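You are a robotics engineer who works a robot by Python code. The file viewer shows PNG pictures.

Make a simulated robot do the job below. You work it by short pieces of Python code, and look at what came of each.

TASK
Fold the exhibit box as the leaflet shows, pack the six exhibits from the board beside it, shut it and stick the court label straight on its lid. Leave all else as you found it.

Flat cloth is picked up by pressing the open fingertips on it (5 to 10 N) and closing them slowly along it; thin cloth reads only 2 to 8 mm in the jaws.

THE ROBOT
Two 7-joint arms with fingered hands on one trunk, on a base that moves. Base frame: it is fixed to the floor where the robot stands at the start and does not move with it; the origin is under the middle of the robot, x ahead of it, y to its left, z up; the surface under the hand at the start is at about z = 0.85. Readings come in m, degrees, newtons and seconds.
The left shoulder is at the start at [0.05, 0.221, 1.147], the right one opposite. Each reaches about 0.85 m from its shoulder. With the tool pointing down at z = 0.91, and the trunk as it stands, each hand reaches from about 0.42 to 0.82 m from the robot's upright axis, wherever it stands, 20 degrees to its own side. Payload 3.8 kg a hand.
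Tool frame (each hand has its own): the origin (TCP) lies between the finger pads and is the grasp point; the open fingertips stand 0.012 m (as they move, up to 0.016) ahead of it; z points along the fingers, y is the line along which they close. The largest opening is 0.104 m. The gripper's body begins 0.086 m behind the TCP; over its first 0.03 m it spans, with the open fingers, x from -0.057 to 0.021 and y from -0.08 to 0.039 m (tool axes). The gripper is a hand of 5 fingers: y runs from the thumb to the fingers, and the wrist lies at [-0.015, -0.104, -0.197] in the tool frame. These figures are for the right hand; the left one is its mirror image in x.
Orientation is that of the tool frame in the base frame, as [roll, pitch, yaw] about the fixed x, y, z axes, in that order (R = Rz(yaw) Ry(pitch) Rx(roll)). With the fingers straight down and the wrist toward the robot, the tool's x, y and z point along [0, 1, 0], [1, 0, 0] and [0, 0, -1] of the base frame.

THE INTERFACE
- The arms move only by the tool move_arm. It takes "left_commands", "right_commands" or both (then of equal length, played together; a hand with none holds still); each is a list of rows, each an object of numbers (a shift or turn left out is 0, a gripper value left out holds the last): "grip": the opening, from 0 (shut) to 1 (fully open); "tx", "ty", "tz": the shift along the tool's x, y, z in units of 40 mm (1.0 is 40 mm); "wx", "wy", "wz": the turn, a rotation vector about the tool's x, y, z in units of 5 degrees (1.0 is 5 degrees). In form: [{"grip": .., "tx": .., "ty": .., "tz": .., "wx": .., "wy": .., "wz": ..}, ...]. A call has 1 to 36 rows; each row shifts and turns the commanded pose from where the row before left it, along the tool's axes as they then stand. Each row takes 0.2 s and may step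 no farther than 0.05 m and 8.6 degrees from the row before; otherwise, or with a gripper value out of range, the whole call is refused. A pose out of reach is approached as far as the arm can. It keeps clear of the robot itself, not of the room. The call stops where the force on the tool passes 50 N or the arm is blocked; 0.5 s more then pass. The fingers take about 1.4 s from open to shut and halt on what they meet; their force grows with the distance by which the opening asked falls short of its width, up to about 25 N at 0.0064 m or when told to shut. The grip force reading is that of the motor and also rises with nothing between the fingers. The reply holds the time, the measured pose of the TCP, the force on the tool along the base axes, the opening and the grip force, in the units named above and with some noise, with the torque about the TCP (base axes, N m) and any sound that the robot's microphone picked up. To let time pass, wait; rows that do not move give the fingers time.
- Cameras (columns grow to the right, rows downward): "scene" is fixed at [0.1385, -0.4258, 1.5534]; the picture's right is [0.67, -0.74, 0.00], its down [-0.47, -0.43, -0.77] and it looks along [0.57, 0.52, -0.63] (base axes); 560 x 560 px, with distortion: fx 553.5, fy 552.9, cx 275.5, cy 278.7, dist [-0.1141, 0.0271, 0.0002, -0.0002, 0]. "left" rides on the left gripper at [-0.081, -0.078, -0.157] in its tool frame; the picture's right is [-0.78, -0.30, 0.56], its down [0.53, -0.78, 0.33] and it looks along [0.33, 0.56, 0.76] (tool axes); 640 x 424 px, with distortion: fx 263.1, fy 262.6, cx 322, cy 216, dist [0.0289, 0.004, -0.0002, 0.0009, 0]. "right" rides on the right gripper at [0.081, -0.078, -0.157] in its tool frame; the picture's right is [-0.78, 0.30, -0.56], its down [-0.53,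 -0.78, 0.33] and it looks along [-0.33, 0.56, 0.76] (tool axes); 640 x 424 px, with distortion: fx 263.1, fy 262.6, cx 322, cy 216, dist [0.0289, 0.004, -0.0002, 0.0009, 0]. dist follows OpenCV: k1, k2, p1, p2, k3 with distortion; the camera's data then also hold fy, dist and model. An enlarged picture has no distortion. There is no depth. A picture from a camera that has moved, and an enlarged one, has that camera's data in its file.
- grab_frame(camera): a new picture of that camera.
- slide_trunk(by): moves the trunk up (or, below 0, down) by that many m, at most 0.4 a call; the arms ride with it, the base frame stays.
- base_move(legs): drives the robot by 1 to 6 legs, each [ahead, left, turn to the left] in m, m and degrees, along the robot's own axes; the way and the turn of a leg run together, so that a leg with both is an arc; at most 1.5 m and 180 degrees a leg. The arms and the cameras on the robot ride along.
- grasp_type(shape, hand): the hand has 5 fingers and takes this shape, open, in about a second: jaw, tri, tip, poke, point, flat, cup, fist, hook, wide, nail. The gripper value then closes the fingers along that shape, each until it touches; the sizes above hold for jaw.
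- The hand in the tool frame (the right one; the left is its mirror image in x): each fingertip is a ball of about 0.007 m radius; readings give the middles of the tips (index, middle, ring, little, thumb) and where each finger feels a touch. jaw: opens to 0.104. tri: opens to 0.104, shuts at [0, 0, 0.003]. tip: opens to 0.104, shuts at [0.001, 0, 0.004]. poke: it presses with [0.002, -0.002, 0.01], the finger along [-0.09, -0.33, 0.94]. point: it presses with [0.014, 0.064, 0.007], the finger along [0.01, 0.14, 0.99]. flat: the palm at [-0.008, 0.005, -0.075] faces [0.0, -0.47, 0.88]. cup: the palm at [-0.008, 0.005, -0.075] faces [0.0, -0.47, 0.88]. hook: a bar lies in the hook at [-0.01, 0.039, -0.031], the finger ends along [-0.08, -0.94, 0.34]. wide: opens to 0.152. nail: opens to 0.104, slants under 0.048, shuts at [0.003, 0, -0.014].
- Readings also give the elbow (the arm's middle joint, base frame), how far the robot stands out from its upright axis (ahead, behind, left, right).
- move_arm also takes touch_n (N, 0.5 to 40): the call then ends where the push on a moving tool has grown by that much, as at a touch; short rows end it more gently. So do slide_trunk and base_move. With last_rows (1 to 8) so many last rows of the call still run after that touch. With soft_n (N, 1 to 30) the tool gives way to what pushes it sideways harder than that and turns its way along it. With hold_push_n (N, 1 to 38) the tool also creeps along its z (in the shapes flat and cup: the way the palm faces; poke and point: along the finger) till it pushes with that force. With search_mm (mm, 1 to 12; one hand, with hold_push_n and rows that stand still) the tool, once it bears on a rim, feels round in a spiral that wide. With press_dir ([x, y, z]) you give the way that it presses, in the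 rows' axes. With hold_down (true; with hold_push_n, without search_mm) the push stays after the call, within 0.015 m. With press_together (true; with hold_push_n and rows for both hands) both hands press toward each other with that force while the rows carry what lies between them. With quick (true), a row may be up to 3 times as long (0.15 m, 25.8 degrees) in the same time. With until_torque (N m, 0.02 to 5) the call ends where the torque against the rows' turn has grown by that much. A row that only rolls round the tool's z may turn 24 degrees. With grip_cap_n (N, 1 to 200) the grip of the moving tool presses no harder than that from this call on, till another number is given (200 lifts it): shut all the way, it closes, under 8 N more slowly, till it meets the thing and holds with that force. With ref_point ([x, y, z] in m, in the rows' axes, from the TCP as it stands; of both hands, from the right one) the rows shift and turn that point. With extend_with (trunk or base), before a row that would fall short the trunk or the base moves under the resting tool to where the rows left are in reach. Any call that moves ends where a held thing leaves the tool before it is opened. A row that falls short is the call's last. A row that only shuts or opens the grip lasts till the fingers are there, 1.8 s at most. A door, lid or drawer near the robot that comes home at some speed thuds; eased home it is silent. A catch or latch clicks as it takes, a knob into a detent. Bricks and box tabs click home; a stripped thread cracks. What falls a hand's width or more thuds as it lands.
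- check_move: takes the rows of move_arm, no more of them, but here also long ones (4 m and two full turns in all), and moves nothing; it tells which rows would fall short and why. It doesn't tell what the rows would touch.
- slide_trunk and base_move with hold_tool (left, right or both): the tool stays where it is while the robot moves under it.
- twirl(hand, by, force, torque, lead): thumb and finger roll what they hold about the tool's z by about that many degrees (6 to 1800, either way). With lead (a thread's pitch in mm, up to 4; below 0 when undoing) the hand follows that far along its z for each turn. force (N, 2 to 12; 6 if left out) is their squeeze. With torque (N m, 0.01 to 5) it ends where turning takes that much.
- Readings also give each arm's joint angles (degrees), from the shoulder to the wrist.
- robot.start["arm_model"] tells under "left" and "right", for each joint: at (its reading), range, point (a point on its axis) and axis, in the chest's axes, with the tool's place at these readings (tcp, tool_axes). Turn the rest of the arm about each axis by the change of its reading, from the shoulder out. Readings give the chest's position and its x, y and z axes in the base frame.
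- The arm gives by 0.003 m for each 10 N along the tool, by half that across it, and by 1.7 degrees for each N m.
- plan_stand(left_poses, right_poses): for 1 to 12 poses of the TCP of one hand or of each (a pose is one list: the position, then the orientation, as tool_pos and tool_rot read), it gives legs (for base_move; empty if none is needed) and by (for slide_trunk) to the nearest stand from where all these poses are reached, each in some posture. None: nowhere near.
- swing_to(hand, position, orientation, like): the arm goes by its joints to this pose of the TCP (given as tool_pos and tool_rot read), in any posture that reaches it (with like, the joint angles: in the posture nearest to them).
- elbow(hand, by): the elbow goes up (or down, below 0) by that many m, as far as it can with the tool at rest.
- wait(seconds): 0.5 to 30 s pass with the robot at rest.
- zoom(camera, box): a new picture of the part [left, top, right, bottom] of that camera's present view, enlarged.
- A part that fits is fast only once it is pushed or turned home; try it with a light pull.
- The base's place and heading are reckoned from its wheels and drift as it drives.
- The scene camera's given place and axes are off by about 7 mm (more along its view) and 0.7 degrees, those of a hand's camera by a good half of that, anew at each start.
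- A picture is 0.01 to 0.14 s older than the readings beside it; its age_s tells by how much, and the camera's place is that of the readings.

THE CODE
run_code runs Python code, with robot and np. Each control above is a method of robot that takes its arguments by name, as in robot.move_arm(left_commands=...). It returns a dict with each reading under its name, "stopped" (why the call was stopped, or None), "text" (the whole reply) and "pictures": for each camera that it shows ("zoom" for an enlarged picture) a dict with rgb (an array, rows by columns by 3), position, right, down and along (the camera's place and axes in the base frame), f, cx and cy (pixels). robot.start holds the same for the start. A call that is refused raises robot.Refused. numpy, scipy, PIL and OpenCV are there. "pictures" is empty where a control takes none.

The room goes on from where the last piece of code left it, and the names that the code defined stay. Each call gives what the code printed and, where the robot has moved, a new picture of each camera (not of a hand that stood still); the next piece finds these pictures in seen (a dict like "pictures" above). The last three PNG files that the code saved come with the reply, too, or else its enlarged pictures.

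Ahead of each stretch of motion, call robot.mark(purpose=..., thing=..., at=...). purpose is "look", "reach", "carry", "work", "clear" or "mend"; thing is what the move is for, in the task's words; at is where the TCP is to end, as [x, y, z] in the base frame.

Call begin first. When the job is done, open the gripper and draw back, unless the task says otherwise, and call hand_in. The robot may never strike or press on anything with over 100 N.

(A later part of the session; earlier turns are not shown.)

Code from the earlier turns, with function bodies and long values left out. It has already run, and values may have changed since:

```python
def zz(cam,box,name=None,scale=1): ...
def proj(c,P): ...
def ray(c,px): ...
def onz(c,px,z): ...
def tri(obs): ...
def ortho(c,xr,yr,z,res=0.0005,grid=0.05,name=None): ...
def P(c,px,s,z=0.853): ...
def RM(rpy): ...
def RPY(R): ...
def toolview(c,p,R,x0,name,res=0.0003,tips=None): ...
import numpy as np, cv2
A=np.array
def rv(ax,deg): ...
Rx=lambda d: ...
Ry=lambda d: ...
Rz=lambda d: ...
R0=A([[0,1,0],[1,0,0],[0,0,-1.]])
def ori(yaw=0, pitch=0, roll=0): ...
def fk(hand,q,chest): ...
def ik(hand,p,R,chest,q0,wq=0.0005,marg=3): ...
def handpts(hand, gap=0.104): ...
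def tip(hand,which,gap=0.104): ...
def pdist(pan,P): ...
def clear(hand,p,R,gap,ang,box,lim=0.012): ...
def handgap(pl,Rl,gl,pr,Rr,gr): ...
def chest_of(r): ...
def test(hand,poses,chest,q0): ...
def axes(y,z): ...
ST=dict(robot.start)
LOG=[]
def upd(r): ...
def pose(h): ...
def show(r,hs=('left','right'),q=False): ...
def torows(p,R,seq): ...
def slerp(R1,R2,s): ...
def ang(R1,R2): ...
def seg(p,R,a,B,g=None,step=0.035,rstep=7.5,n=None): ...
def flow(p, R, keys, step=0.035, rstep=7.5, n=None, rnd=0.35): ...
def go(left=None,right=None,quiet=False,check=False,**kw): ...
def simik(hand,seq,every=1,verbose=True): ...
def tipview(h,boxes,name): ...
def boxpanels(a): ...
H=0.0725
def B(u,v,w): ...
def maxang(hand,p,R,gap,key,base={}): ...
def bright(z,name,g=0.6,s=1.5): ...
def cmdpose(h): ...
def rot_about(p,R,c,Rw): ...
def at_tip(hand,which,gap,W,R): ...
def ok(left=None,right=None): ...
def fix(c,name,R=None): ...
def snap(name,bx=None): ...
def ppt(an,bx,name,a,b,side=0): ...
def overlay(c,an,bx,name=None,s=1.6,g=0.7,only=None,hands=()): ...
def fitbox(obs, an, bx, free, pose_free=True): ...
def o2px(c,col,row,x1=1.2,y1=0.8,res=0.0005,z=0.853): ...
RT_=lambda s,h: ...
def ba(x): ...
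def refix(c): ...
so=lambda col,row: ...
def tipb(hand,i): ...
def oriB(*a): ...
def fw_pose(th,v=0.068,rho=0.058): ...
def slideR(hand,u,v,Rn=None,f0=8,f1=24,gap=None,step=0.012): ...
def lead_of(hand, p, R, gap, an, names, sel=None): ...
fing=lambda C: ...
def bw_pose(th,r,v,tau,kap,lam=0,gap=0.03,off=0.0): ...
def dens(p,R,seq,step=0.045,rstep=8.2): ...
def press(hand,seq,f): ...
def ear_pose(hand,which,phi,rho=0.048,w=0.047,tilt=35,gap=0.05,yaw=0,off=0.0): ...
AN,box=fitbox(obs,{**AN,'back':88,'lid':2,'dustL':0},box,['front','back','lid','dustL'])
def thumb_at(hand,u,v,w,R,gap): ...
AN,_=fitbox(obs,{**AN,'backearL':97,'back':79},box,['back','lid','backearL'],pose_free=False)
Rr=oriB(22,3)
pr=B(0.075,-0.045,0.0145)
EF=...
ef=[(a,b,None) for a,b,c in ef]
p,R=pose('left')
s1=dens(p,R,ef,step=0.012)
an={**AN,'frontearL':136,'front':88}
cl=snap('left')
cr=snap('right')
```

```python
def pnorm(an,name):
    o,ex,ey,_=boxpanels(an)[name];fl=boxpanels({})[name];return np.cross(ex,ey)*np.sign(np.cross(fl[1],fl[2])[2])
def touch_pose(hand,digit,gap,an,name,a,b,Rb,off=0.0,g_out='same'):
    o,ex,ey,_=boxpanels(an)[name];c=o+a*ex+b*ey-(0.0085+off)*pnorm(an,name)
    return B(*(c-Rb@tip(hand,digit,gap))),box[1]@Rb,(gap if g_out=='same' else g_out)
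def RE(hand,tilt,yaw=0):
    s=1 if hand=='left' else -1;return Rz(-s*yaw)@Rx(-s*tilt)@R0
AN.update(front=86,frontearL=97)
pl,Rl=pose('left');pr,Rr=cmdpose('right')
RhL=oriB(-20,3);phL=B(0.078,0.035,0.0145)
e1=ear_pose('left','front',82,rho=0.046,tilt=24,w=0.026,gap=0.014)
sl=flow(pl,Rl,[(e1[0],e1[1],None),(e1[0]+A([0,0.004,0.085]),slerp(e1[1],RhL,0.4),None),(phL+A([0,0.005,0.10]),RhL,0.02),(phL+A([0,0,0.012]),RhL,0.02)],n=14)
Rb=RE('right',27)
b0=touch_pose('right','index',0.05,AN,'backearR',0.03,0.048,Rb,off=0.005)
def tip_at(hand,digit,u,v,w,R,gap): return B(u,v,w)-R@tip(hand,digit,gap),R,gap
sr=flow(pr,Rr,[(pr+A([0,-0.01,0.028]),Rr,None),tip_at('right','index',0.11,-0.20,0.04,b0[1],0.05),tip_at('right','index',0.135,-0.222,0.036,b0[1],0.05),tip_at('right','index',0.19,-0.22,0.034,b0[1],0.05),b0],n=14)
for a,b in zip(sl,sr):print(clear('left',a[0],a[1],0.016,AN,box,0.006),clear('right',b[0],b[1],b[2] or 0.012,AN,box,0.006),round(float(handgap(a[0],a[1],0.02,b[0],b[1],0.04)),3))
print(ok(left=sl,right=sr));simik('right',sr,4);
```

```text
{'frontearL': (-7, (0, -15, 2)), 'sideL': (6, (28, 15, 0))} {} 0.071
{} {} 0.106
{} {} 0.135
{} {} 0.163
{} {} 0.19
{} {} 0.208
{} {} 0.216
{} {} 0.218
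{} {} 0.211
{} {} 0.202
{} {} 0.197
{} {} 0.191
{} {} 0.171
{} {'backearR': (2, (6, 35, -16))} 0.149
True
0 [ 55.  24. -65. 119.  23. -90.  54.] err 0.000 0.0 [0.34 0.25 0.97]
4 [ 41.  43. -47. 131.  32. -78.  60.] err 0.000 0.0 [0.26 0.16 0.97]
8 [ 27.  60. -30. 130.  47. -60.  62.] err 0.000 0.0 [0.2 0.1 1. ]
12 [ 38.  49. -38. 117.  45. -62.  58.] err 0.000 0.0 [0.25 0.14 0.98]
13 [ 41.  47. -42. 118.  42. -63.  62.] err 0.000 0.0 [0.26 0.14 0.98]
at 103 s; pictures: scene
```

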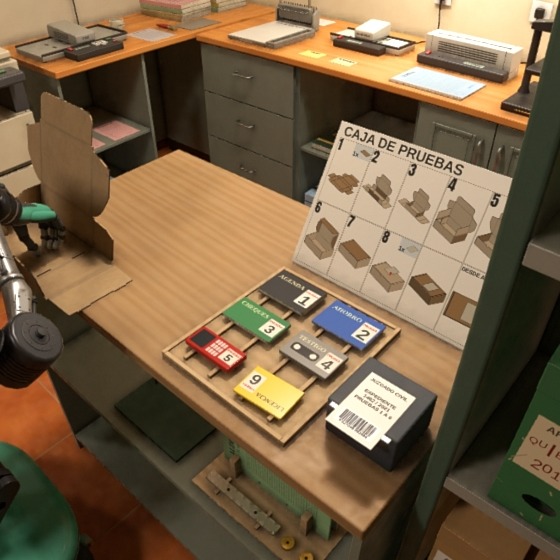

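```python
robot.mark(purpose='clear',thing='exhibit box, front left ear',at=e1[0].tolist())
e0=ear_pose('left','front',112,rho=0.046,tilt=24,w=0.025,gap=0.014)
r=go(left=flow(pl,Rl,[(e0[0],e0[1],None),(e1[0],e1[1],None)],n=3),quiet=True)
pl,Rl=pose('left');pr,Rr=cmdpose('right')
sl=flow(pl,Rl,[(e1[0]+A([0,0.004,0.085]),slerp(e1[1],RhL,0.4),None),(phL+A([0,0.005,0.10]),RhL,0.024),(phL+A([0,0,0.012]),RhL,0.024)],n=12)
b0=touch_pose('right','index',0.05,AN,'backearR',0.032,0.048,Rb,off=0.012)
sr=flow(pr,Rr,[(pr+A([0,-0.01,0.032]),Rr,None),tip_at('right','index',0.11,-0.20,0.043,b0[1],0.05),tip_at('right','index',0.135,-0.225,0.04,b0[1],0.05),tip_at('right','index',0.195,-0.222,0.037,b0[1],0.05),b0],n=12)
robot.mark(purpose='reach',thing='exhibit box, back right ear',at=b0[0].tolist())
r=go(left=sl,right=sr)
p,R=pose('left');r=press('left',seg(p,R,phL,RhL,None,n=3)+[(phL,RhL,None)]*3,22)
cl=snap('left');overlay(cl,AN,box,'b.png',s=2);cr=snap('right');overlay(cr,AN,box,'a.png',s=2,hands=('right',));cs=snap('scene',[0,110,200,330]);overlay(cs,AN,box,'c.png',s=2)
```

```text
t 107.8 stopped: None []
  left [0.5217, 0.6868, 0.8767] [177.4, 0.0, 69.2] F [0.3, -0.3, 0.0] T [0.01, 0.0, 0.01] gap 0.0226 gf 0.1 
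  right [0.591, 0.4771, 0.8749] [180.0, -26.9, 88.8] F [-0.9, 0.0, 0.6] T [-0.03, 0.0, 0.01] gap 0.0495 gf 0.1 
  >> ["left joints allow a turn about the tool's z of: [220.0, -50.0]", "right joints allow a turn about the tool's z of: [120.0, -210.0]"]
    left off aim [-0.  -0.4  0.2] 0.5
    right off aim [-2.7  1.7 -3.7] 0.2
t 109.2 stopped: None [('left_touch', [None, None, None, None, [-0.0034, -0.0214, 0.012]])]
  left [0.5204, 0.6874, 0.8651] [177.2, 0.3, 68.6] F [-2.3, 1.2, 22.3] T [0.15, 0.5, -0.03] gap 0.0251 gf 0.1 
  right [0.5897, 0.4772, 0.8748] [179.9, -26.9, 88.8] F [0.7, 0.1, -0.2] T [0.01, 0.02, 0.0] gap 0.0495 gf 0.1 
  >> ["left joints allow a turn about the tool's z of: [220.0, -50.0]"]
    left off aim [-1.3  0.2  0.6] 0.5
at 109 s; pictures: scene, right, left, b.png, a.png, c.png
```

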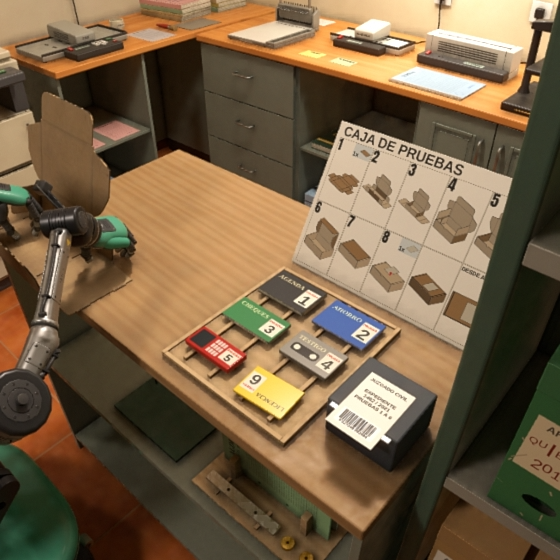

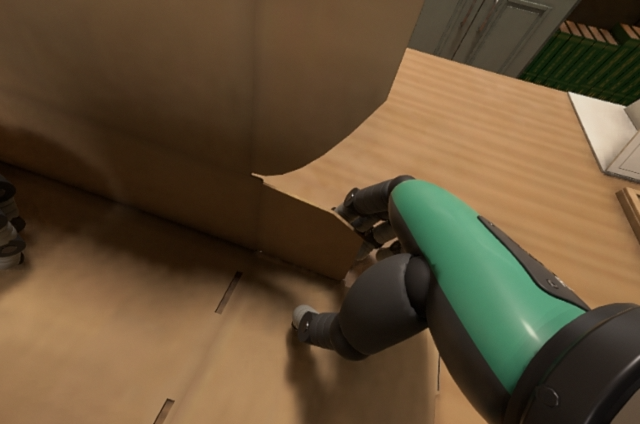

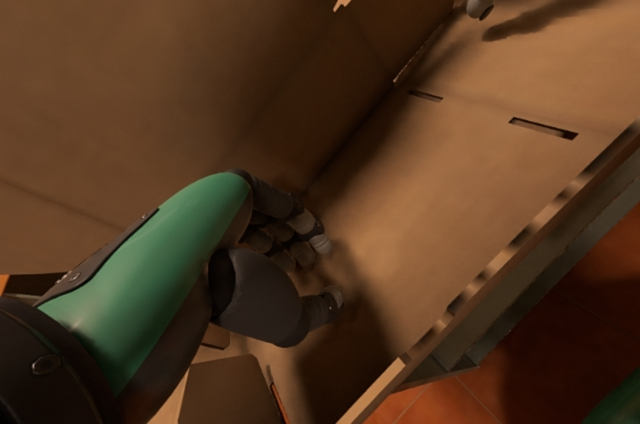

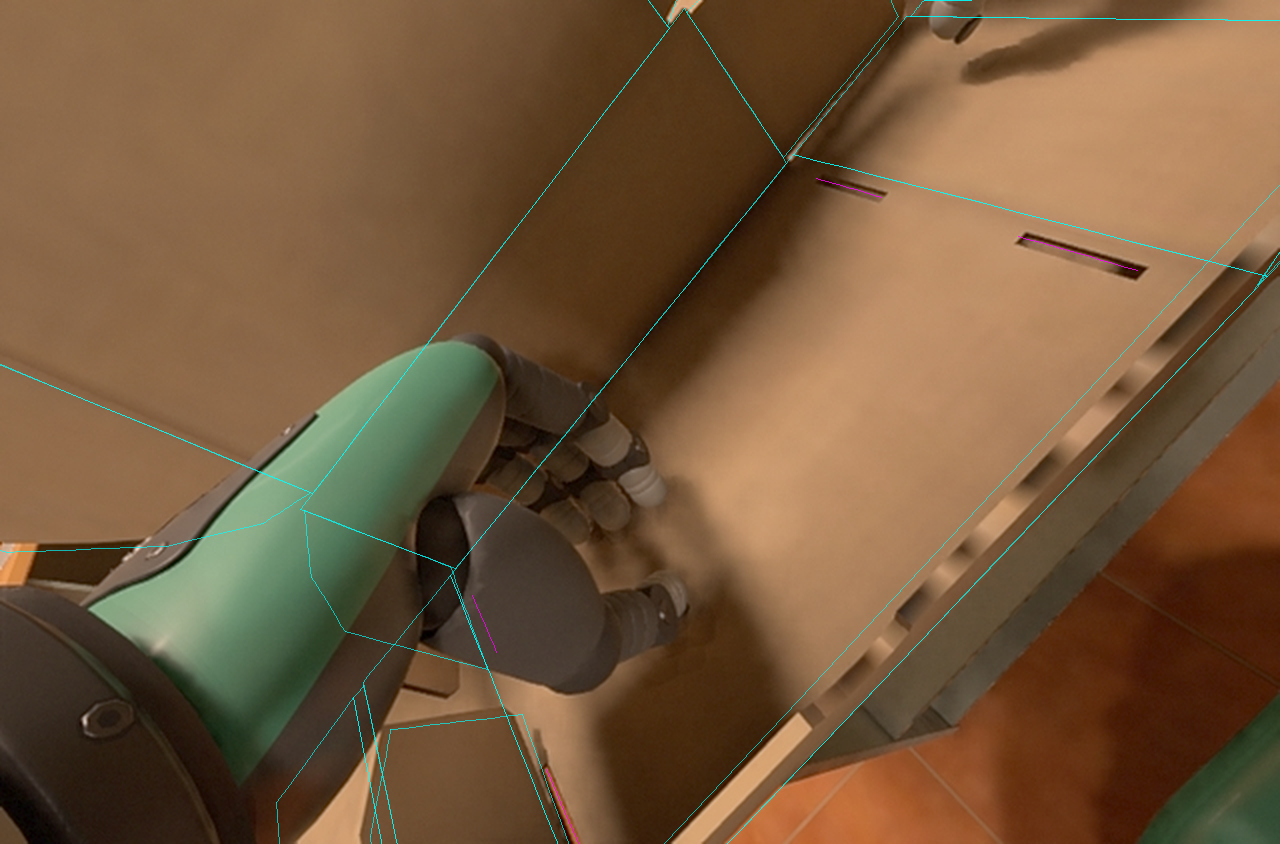

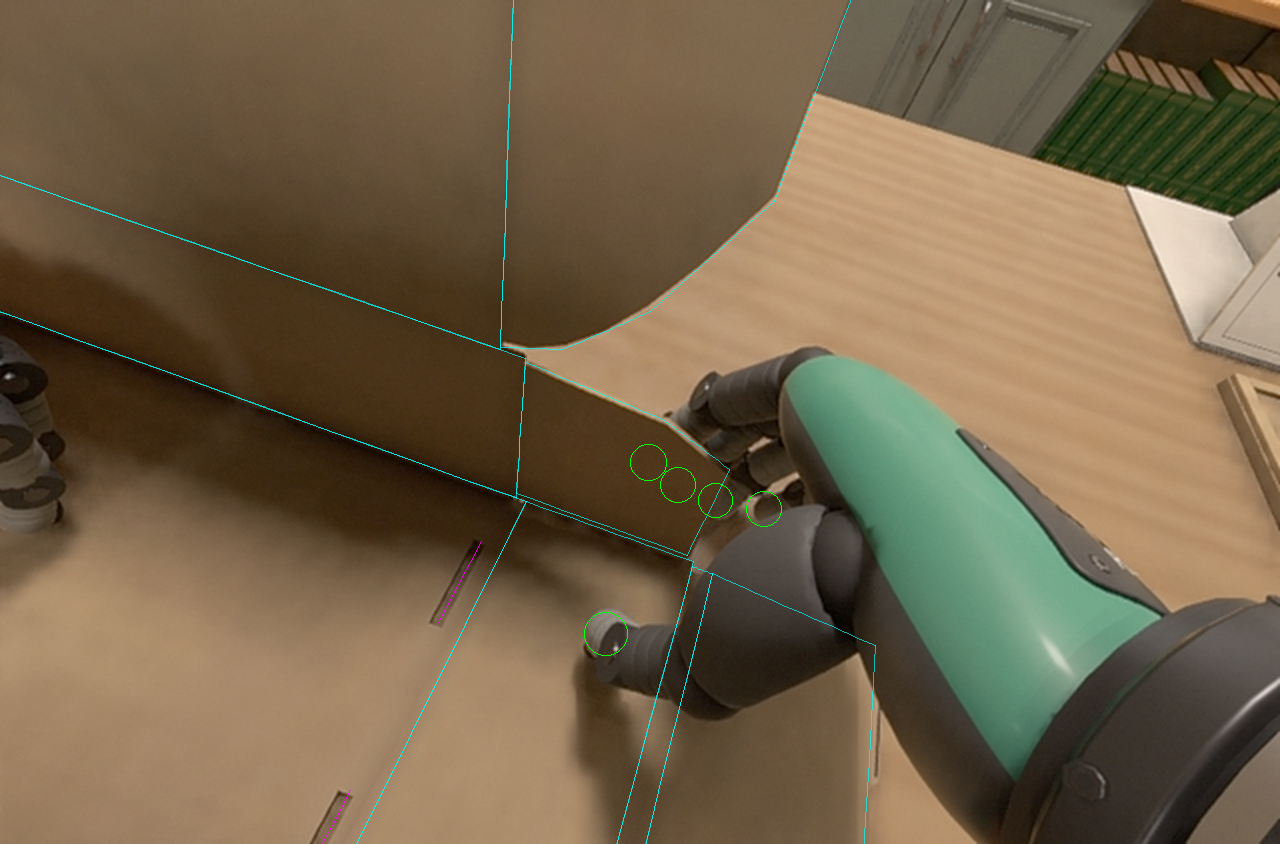

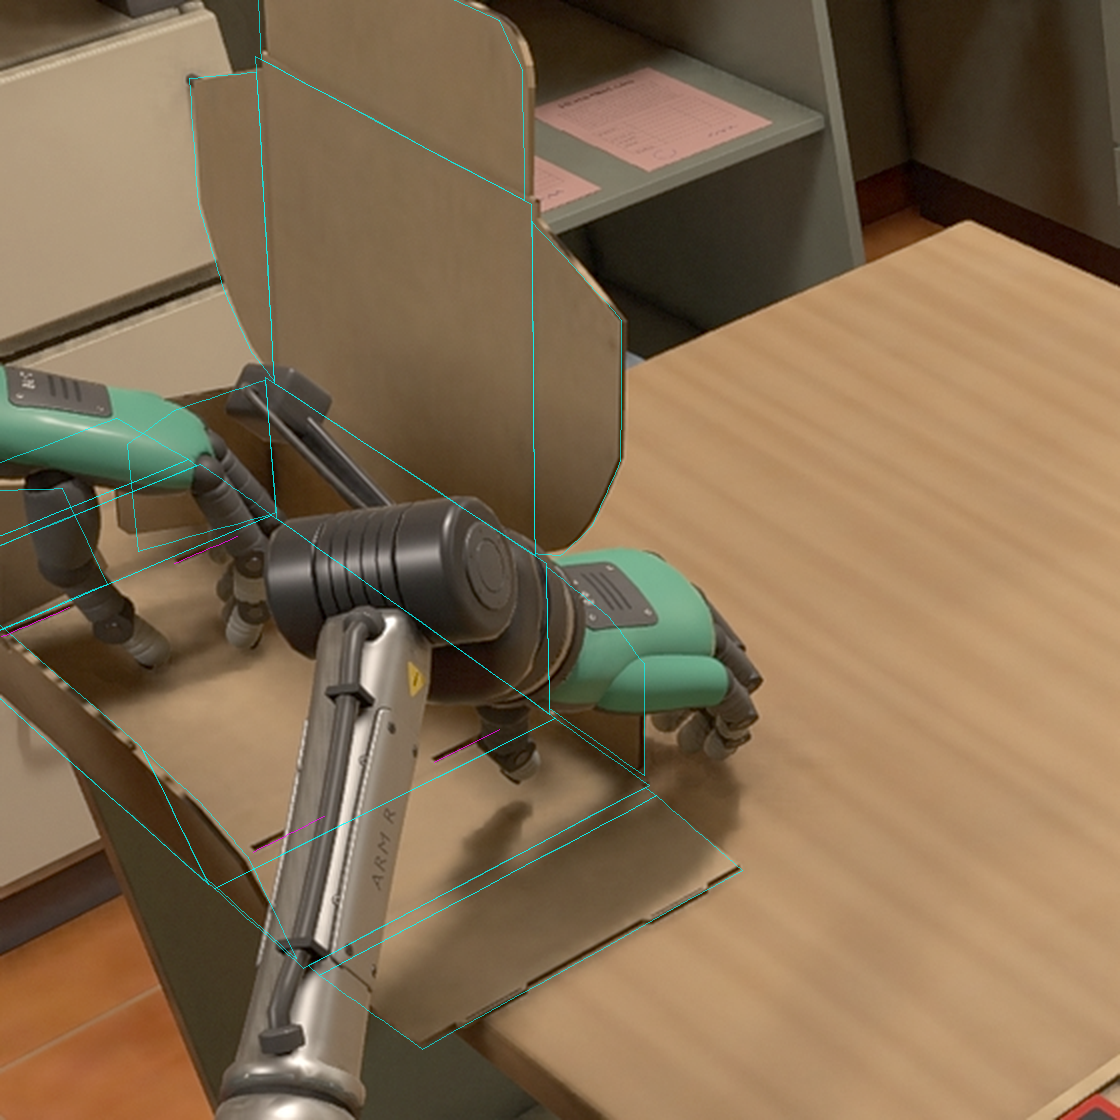

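```python
obs=[(cl,(455,695),'backearL',0.005,0.073,0),(cs,(118,528),'backearL',0.005,0.073,0),(cl,(515,710),'frontearL',0.005,0.073,0),(cl,(382,727),'frontearL',0.056,0.073,0),(cl,(805,718),'front',0.011,H,0),(cr,(503,346),'lid',-0.112,0,0),(cs,(537,201),'lid',-0.111,0.151,0)]
AN,_=fitbox(obs,{**AN,'backearL':85},box,['back','lid','backearL','frontearL','front'],pose_free=False)
def ear_seq(hand,which,keys,gap,g_out='same'):
    nm=which+'ear'+('L' if hand=='left' else 'R');out=[]
    for phi,w,rho,tilt,yaw in keys:
        an={**AN,nm:phi};s=touch_pose(hand,'thumb' if which=='front' else 'index',gap,an,nm,w,rho,RE(hand,tilt,yaw),g_out=g_out);out.append(s)
        o='left' if hand=='right' else 'right';a=(s[0],s[1],gap);b=(*pose(o),0.02)
        print(phi,clear(hand,*a,an,box,0.004),round(float(handgap(*(b+a if o=='left' else a+b))),3))
    return out
eb=ear_seq('right','back',[(0,0.03,0.048,27,0),(18,0.028,0.048,26,0),(36,0.026,0.048,25,0),(54,0.023,0.048,24,0),(72,0.021,0.048,23,0),(90,0.02,0.048,22,0),(106,0.02,0.048,22,0),(120,0.02,0.048,22,0),(131,0.02,0.048,22,0),(139,0.02,0.048,22,0)],0.05)
p,R=pose('right');s1=dens(p,R,eb,step=0.02);print(ok(right=s1))
```

```text
pose [ 0.4431  0.6536 -1.0397] {'back': 75.4, 'lid': 0.5, 'backearL': 87.9, 'frontearL': 98.2, 'front': 84.1} res [0.3 1.1 1.3 2.6 1.  0.3 1.1]
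0 {'backearR': (-4, (7, 37, -26))} 0.151
18 {'backearR': (-1, (6, 35, -16))} 0.142
36 {'backearR': (0, (6, 32, 4))} 0.129
54 {'backearR': (0, (6, 32, 4))} 0.114
72 {'backearR': (0, (6, 32, 4))} 0.097
90 {'backearR': (0, (6, 32, 4))} 0.08
106 {'backearR': (0, (6, 32, 4))} 0.068
120 {'backearR': (0, (6, 32, 4))} 0.059
131 {'backearR': (0, (6, 32, 4))} 0.053
139 {'backearR': (0, (6, 32, 4))} 0.05
True
at 109 s; pictures: scene
```

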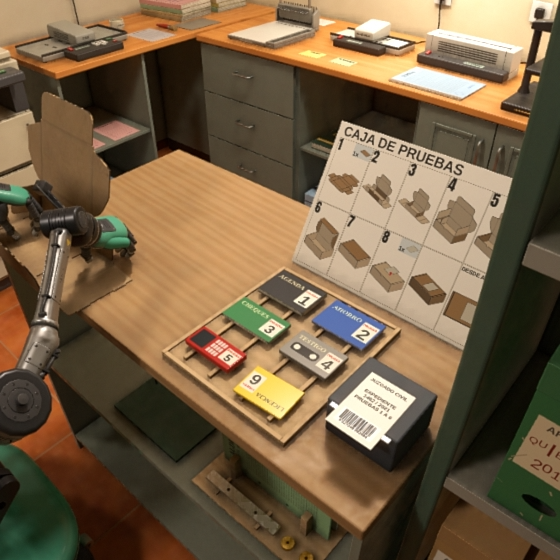

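```python
robot.mark(purpose='work',thing='exhibit box, back right ear',at=eb[-1][0].tolist())
r=go(right=s1+[s1[-1]]*2)
an={**AN,'backearR':136};cr=snap('right');overlay(cr,an,box,'a.png',s=2,hands=('right',));cl=snap('left');overlay(cl,an,box,'b.png',s=2)
```

```text
t 111.9 stopped: None [('left_touch', [None, None, None, None, [-0.0043, -0.0222, 0.0121]]), ('right_touch', [[0.0109, 0.0432, -0.0078], None, None, None, None])]
  left [0.5216, 0.6869, 0.8657] [177.1, 0.2, 68.6] F [-1.6, 2.1, 20.0] T [0.1, 0.43, -0.04] gap 0.0249 gf 0.1 
  right [0.5358, 0.5545, 0.8836] [179.8, -22.0, 89.0] F [-0.8, -0.5, 0.5] T [0.0, -0.05, -0.05] gap 0.0495 gf 0.1 
  >> ["right joints allow a turn about the tool's z of: [40.0, -230.0]"]
    right off aim [-0.7 -0.7  2.2] 0.2
at 112 s; pictures: scene, right, a.png, b.png
```

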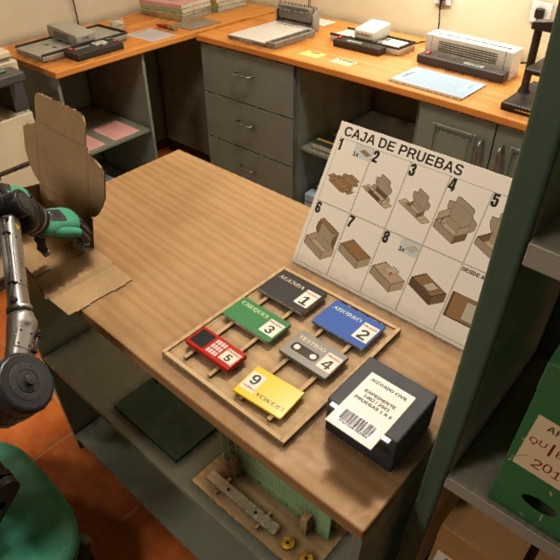

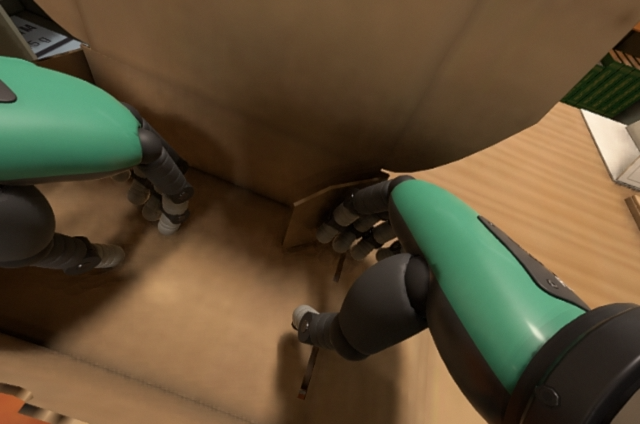

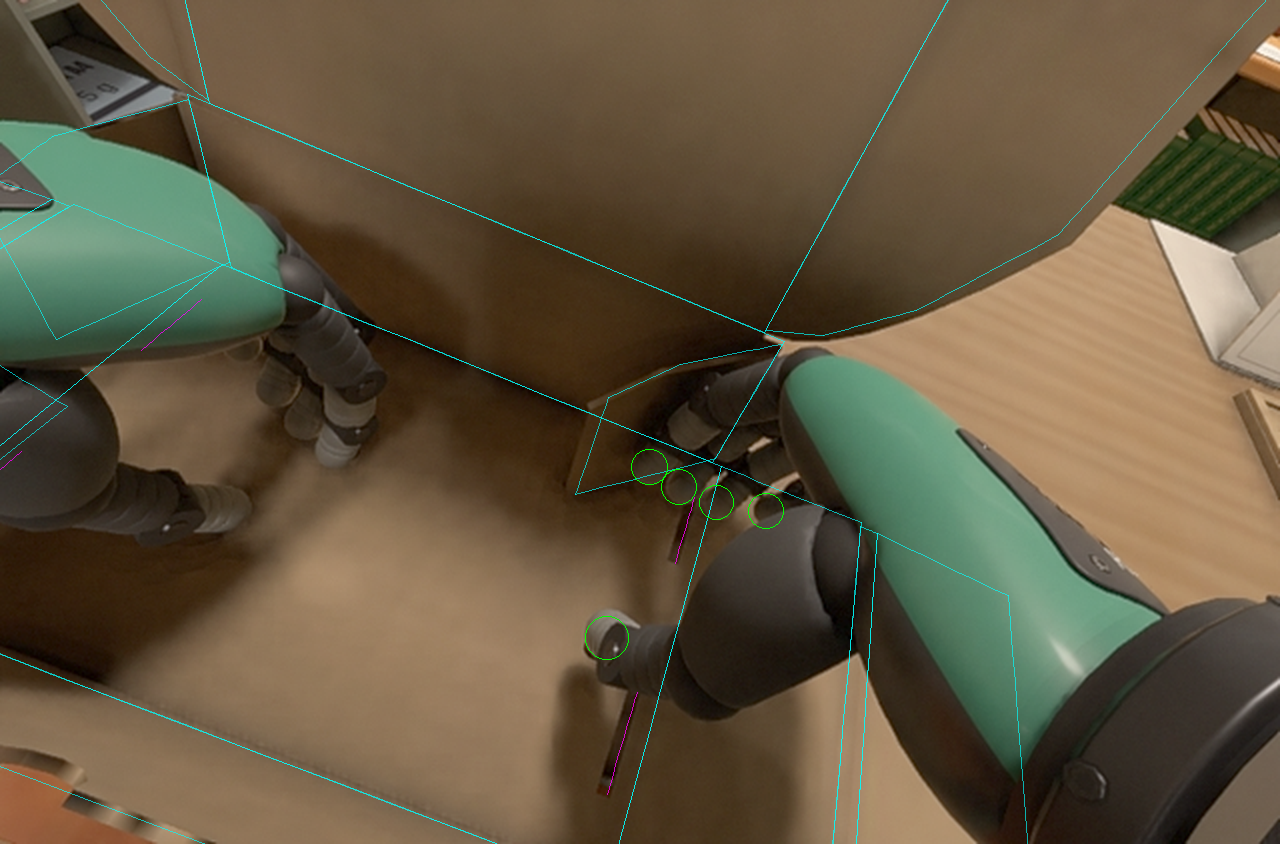

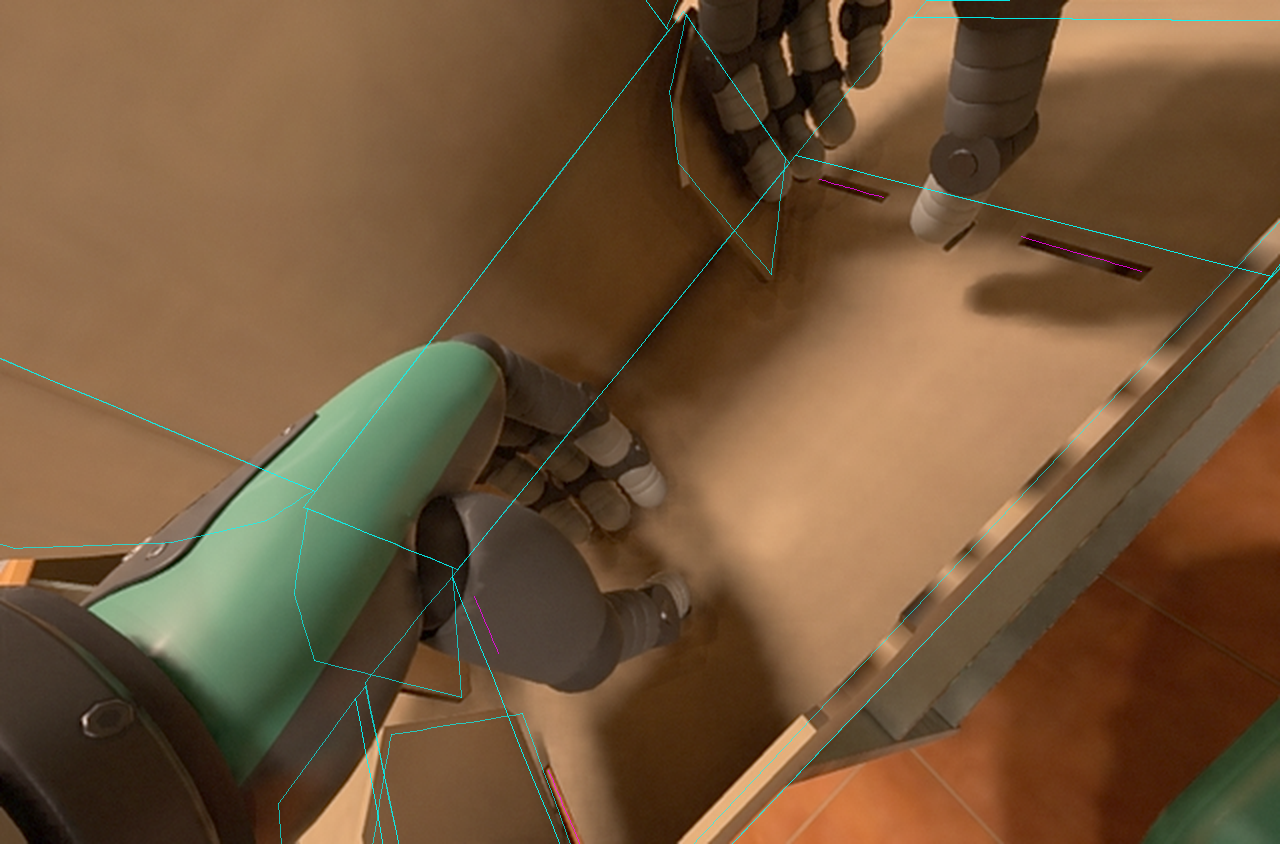

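```python
import inspect
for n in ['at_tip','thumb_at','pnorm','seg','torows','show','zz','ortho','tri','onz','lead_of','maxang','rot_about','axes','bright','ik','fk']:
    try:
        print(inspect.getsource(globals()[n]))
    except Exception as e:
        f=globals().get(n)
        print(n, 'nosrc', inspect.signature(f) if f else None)
print(ST.keys())
print(ST['text'] if 'text' in ST else '')
c=snap('scene',[0,110,200,330]); overlay(c,{**AN,'backearR':136},box,'a.png',s=1.2)
cr=snap('right'); overlay(cr,{**AN,'backearR':136},box,'b.png',s=1.6)
cl=snap('left'); overlay(cl,{**AN,'backearR':136},box,'c.png',s=1.6)
```

```text
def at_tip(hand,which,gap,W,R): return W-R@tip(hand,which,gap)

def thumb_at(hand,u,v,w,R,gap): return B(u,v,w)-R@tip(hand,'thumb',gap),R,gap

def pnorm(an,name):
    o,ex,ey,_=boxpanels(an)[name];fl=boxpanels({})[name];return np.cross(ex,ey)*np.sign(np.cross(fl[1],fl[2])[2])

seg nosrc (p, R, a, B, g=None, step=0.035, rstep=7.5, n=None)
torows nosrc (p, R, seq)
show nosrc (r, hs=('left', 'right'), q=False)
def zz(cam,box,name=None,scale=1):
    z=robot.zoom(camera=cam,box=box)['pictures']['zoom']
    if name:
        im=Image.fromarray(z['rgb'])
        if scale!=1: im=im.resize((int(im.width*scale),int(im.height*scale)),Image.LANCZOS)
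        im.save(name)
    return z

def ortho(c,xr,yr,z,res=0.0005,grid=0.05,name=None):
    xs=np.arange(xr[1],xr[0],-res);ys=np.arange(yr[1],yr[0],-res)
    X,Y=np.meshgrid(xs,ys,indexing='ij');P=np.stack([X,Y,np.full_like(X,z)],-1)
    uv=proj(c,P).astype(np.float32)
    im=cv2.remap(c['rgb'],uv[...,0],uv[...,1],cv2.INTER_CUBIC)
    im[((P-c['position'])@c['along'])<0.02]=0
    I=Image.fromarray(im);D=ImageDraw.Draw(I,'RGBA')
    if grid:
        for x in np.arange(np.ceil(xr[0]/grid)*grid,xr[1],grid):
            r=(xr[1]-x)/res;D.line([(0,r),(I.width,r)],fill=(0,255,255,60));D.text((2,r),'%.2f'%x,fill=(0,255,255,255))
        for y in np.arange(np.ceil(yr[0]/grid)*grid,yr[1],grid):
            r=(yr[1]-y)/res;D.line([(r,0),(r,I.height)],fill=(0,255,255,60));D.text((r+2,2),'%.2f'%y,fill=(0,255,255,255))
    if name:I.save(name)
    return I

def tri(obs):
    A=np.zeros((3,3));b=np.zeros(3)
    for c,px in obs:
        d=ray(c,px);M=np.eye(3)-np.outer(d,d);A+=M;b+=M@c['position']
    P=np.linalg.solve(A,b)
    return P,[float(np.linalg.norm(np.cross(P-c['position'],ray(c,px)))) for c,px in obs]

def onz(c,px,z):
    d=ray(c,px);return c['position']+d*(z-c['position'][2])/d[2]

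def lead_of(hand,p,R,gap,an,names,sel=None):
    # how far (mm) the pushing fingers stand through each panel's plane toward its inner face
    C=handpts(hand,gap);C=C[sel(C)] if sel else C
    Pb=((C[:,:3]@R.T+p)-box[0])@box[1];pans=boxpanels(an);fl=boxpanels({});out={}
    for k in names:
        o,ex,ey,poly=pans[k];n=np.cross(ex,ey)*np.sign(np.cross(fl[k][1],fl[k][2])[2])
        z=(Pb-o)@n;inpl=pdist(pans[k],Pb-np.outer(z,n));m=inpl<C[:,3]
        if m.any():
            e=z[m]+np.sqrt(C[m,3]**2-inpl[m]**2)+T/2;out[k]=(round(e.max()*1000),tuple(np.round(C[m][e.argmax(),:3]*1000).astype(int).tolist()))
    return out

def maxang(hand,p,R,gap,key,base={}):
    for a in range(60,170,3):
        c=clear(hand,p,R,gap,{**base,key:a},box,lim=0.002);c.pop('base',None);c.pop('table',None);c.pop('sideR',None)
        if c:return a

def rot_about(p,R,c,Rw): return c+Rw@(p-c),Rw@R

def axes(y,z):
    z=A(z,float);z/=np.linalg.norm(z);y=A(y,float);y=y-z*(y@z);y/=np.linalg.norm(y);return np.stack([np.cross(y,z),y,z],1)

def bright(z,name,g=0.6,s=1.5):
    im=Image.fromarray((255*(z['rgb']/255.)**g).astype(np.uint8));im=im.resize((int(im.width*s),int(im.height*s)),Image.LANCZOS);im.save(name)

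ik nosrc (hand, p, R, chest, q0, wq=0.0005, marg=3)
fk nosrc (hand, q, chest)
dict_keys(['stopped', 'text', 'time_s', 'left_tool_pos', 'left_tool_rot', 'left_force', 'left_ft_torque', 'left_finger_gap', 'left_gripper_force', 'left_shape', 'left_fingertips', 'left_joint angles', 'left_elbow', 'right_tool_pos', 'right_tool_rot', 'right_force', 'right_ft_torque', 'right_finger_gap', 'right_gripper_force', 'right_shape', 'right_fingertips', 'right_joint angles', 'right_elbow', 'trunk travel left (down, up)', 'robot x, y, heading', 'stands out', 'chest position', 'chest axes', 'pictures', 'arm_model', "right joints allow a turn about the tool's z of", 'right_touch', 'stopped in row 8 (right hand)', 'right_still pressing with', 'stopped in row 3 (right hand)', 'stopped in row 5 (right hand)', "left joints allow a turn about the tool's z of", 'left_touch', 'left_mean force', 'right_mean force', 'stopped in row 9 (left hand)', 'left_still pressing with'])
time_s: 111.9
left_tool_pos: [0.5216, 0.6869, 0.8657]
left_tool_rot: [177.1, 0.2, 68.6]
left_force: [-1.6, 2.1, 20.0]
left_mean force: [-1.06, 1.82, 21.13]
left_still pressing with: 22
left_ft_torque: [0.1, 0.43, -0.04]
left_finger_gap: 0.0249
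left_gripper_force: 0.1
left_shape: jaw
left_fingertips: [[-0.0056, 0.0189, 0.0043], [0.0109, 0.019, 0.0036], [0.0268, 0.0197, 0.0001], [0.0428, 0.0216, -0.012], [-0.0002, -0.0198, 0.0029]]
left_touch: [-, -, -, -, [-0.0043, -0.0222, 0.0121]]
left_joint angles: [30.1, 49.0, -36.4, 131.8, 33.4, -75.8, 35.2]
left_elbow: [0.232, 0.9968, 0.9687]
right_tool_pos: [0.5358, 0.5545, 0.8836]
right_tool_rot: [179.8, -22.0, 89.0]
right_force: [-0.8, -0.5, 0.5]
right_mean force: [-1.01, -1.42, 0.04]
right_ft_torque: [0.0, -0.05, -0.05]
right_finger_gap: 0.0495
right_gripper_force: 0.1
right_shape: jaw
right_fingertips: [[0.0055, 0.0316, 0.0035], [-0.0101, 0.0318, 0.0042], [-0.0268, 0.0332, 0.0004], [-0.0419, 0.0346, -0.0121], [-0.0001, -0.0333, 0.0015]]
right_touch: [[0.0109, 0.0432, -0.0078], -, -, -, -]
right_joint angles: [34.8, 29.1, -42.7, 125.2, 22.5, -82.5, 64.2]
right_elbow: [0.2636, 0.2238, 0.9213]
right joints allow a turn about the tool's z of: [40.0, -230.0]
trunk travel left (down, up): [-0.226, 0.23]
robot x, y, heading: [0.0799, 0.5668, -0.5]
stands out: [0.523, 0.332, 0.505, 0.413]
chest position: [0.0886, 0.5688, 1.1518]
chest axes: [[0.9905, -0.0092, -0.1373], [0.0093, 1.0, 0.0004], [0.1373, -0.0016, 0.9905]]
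at 112 s; pictures: a.png, b.png, c.png
```

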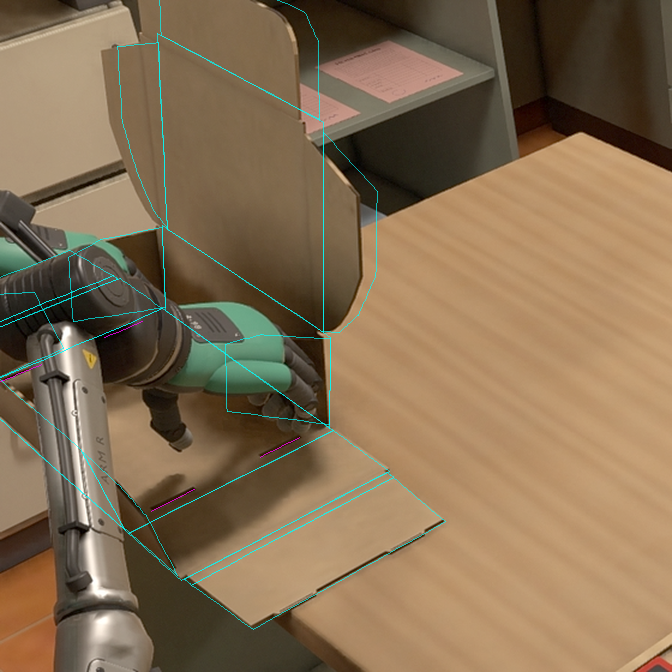

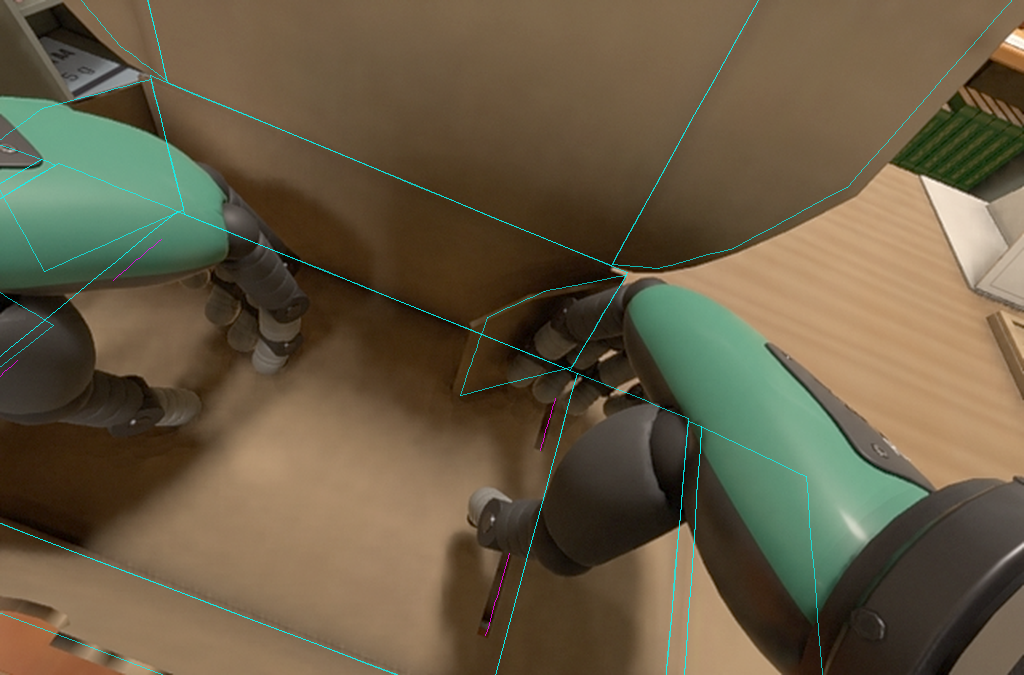

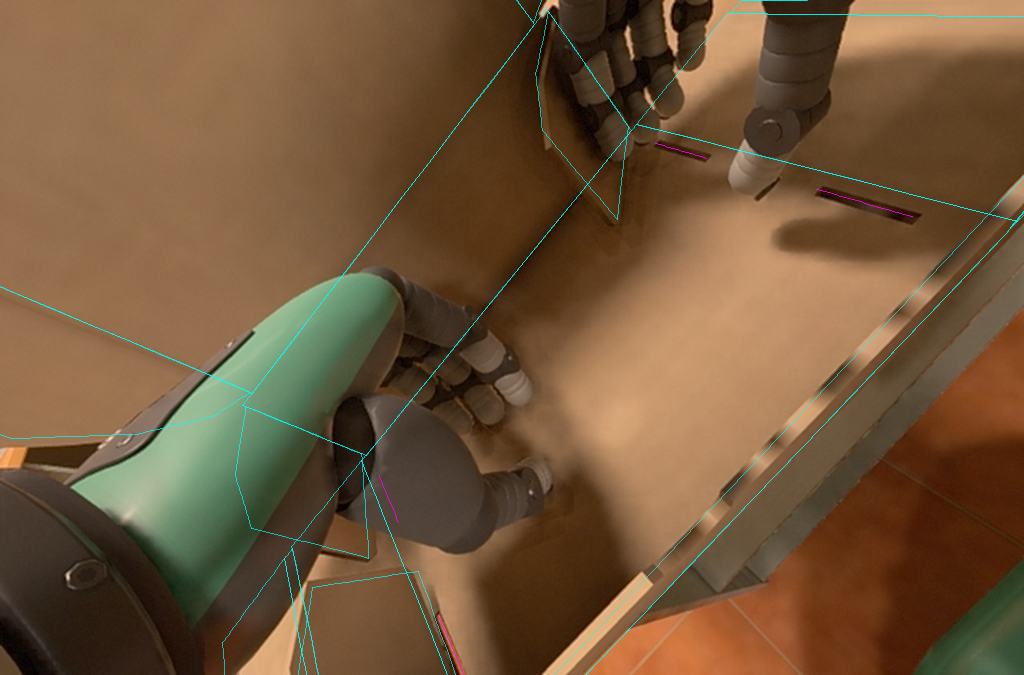

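```python
print([np.round(tipb('right',i),4) for i in range(5)])
p,R=pose('right');print(box[1].T@(p-box[0]))
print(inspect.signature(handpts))
AN['back']=77
gap=0.058
def chk(hand,seq,gap,an,lim=0.006,every=1):
    for i,s in enumerate(seq):
        if i%every==0 or i==len(seq)-1:
            g=s[2] if s[2] is not None else gap
            print(i,np.round(box[1].T@(s[0]-box[0]),3),clear(hand,s[0],s[1],g,an,box,lim))
Rr=box[1]@RE('right',22)
keys=[tip_at('right','index',0.112,-0.135,0.030,Rr,0.05),
      tip_at('right','thumb',0.028,-0.185,0.03,Rr,0.058),
      tip_at('right','thumb',0.005,-0.217,0.028,Rr,0.058),
      tip_at('right','thumb',-0.018,-0.205,0.024,Rr,0.058),
      tip_at('right','thumb',-0.016,-0.172,0.022,Rr,0.058)]
s1=flow(p,R,keys,step=0.025)
chk('right',s1,0.058,{**AN,'backearR':96})
ks=[(ph,0.022,0.048,22,0) for ph in (0,20,40,60,80,100,115,127,135)]
AN['backearR']=96
s2=ear_seq('right','front',ks,0.058,g_out=None)
print(ok(right=s1+s2))
```

```text
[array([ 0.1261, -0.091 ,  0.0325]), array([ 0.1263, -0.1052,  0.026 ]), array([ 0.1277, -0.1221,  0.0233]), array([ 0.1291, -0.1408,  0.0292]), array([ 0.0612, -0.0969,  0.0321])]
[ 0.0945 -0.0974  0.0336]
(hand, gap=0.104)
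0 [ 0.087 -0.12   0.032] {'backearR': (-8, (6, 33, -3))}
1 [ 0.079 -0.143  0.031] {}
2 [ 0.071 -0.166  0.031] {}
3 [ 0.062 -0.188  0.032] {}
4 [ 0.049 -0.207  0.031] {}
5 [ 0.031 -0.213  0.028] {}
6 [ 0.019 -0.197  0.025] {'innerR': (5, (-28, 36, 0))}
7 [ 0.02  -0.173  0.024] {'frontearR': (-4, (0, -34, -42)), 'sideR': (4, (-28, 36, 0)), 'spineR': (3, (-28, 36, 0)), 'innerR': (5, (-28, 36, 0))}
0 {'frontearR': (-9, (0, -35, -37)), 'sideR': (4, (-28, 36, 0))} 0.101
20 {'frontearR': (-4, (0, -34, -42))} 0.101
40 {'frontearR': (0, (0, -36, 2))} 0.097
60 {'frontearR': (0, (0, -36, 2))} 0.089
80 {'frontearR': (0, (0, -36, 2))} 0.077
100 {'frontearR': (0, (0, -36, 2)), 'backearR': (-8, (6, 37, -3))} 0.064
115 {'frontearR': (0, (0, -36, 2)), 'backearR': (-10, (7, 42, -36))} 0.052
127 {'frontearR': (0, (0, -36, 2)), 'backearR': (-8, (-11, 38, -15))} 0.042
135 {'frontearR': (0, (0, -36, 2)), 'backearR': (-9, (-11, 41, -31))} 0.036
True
at 112 s; pictures: scene
```

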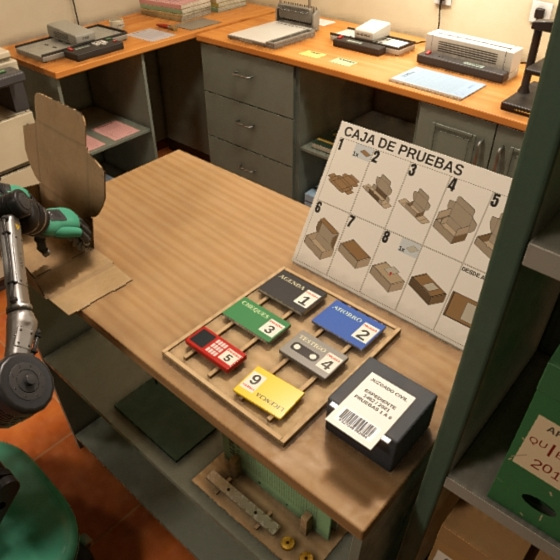

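```python
s1=[(a,b,None if i<1 else 0.058) for i,(a,b,g) in enumerate(s1)]
s1[-1]=(s1[-1][0]+box[1]@A([-0.003,0,0.001]),s1[-1][1],0.058)
s2b=[(a+A([0,0,0.001]),b,None) for a,b,g in s2[1:]]
robot.mark(purpose='reach',thing='front right ear of the exhibit box',at=s1[-1][0].tolist())
r=go(right=s1,quiet=True);print(r['stopped'])
robot.mark(purpose='work',thing='front right ear of the exhibit box',at=s2b[-1][0].tolist())
r=go(right=s2b)
c=snap('scene',[0,110,200,330]); overlay(c,{**AN,'backearR':130,'frontearR':135},box,'a.png',s=1.2)
cl=snap('left'); overlay(cl,{**AN,'backearR':130,'frontearR':135},box,'c.png',s=1.6)
cr=snap('right'); overlay(cr,{**AN,'backearR':130,'frontearR':135},box,'b.png',s=1.6)
```

```text
None
t 116.7 stopped: None [('left_touch', [None, None, None, None, [-0.0023, -0.023, 0.0127]]), ('right_touch', [[0.0105, 0.0428, 0.0039], None, None, None, [0.0033, -0.0433, 0.0054]])]
  left [0.5217, 0.6865, 0.8659] [177.2, 0.2, 68.6] F [-2.6, 2.4, 22.4] T [0.15, 0.51, -0.01] gap 0.024 gf 0.1 
  right [0.5177, 0.5573, 0.8834] [179.8, -21.7, 89.0] F [-0.5, -2.4, 0.0] T [-0.01, -0.01, -0.01] gap 0.0567 gf 0.1 
  >> ["right joints allow a turn about the tool's z of: [40.0, -240.0]"]
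    right off aim [ 2.6 -1.7  3.1] 0.4
at 117 s; pictures: scene, right, a.png, c.png, b.png
```

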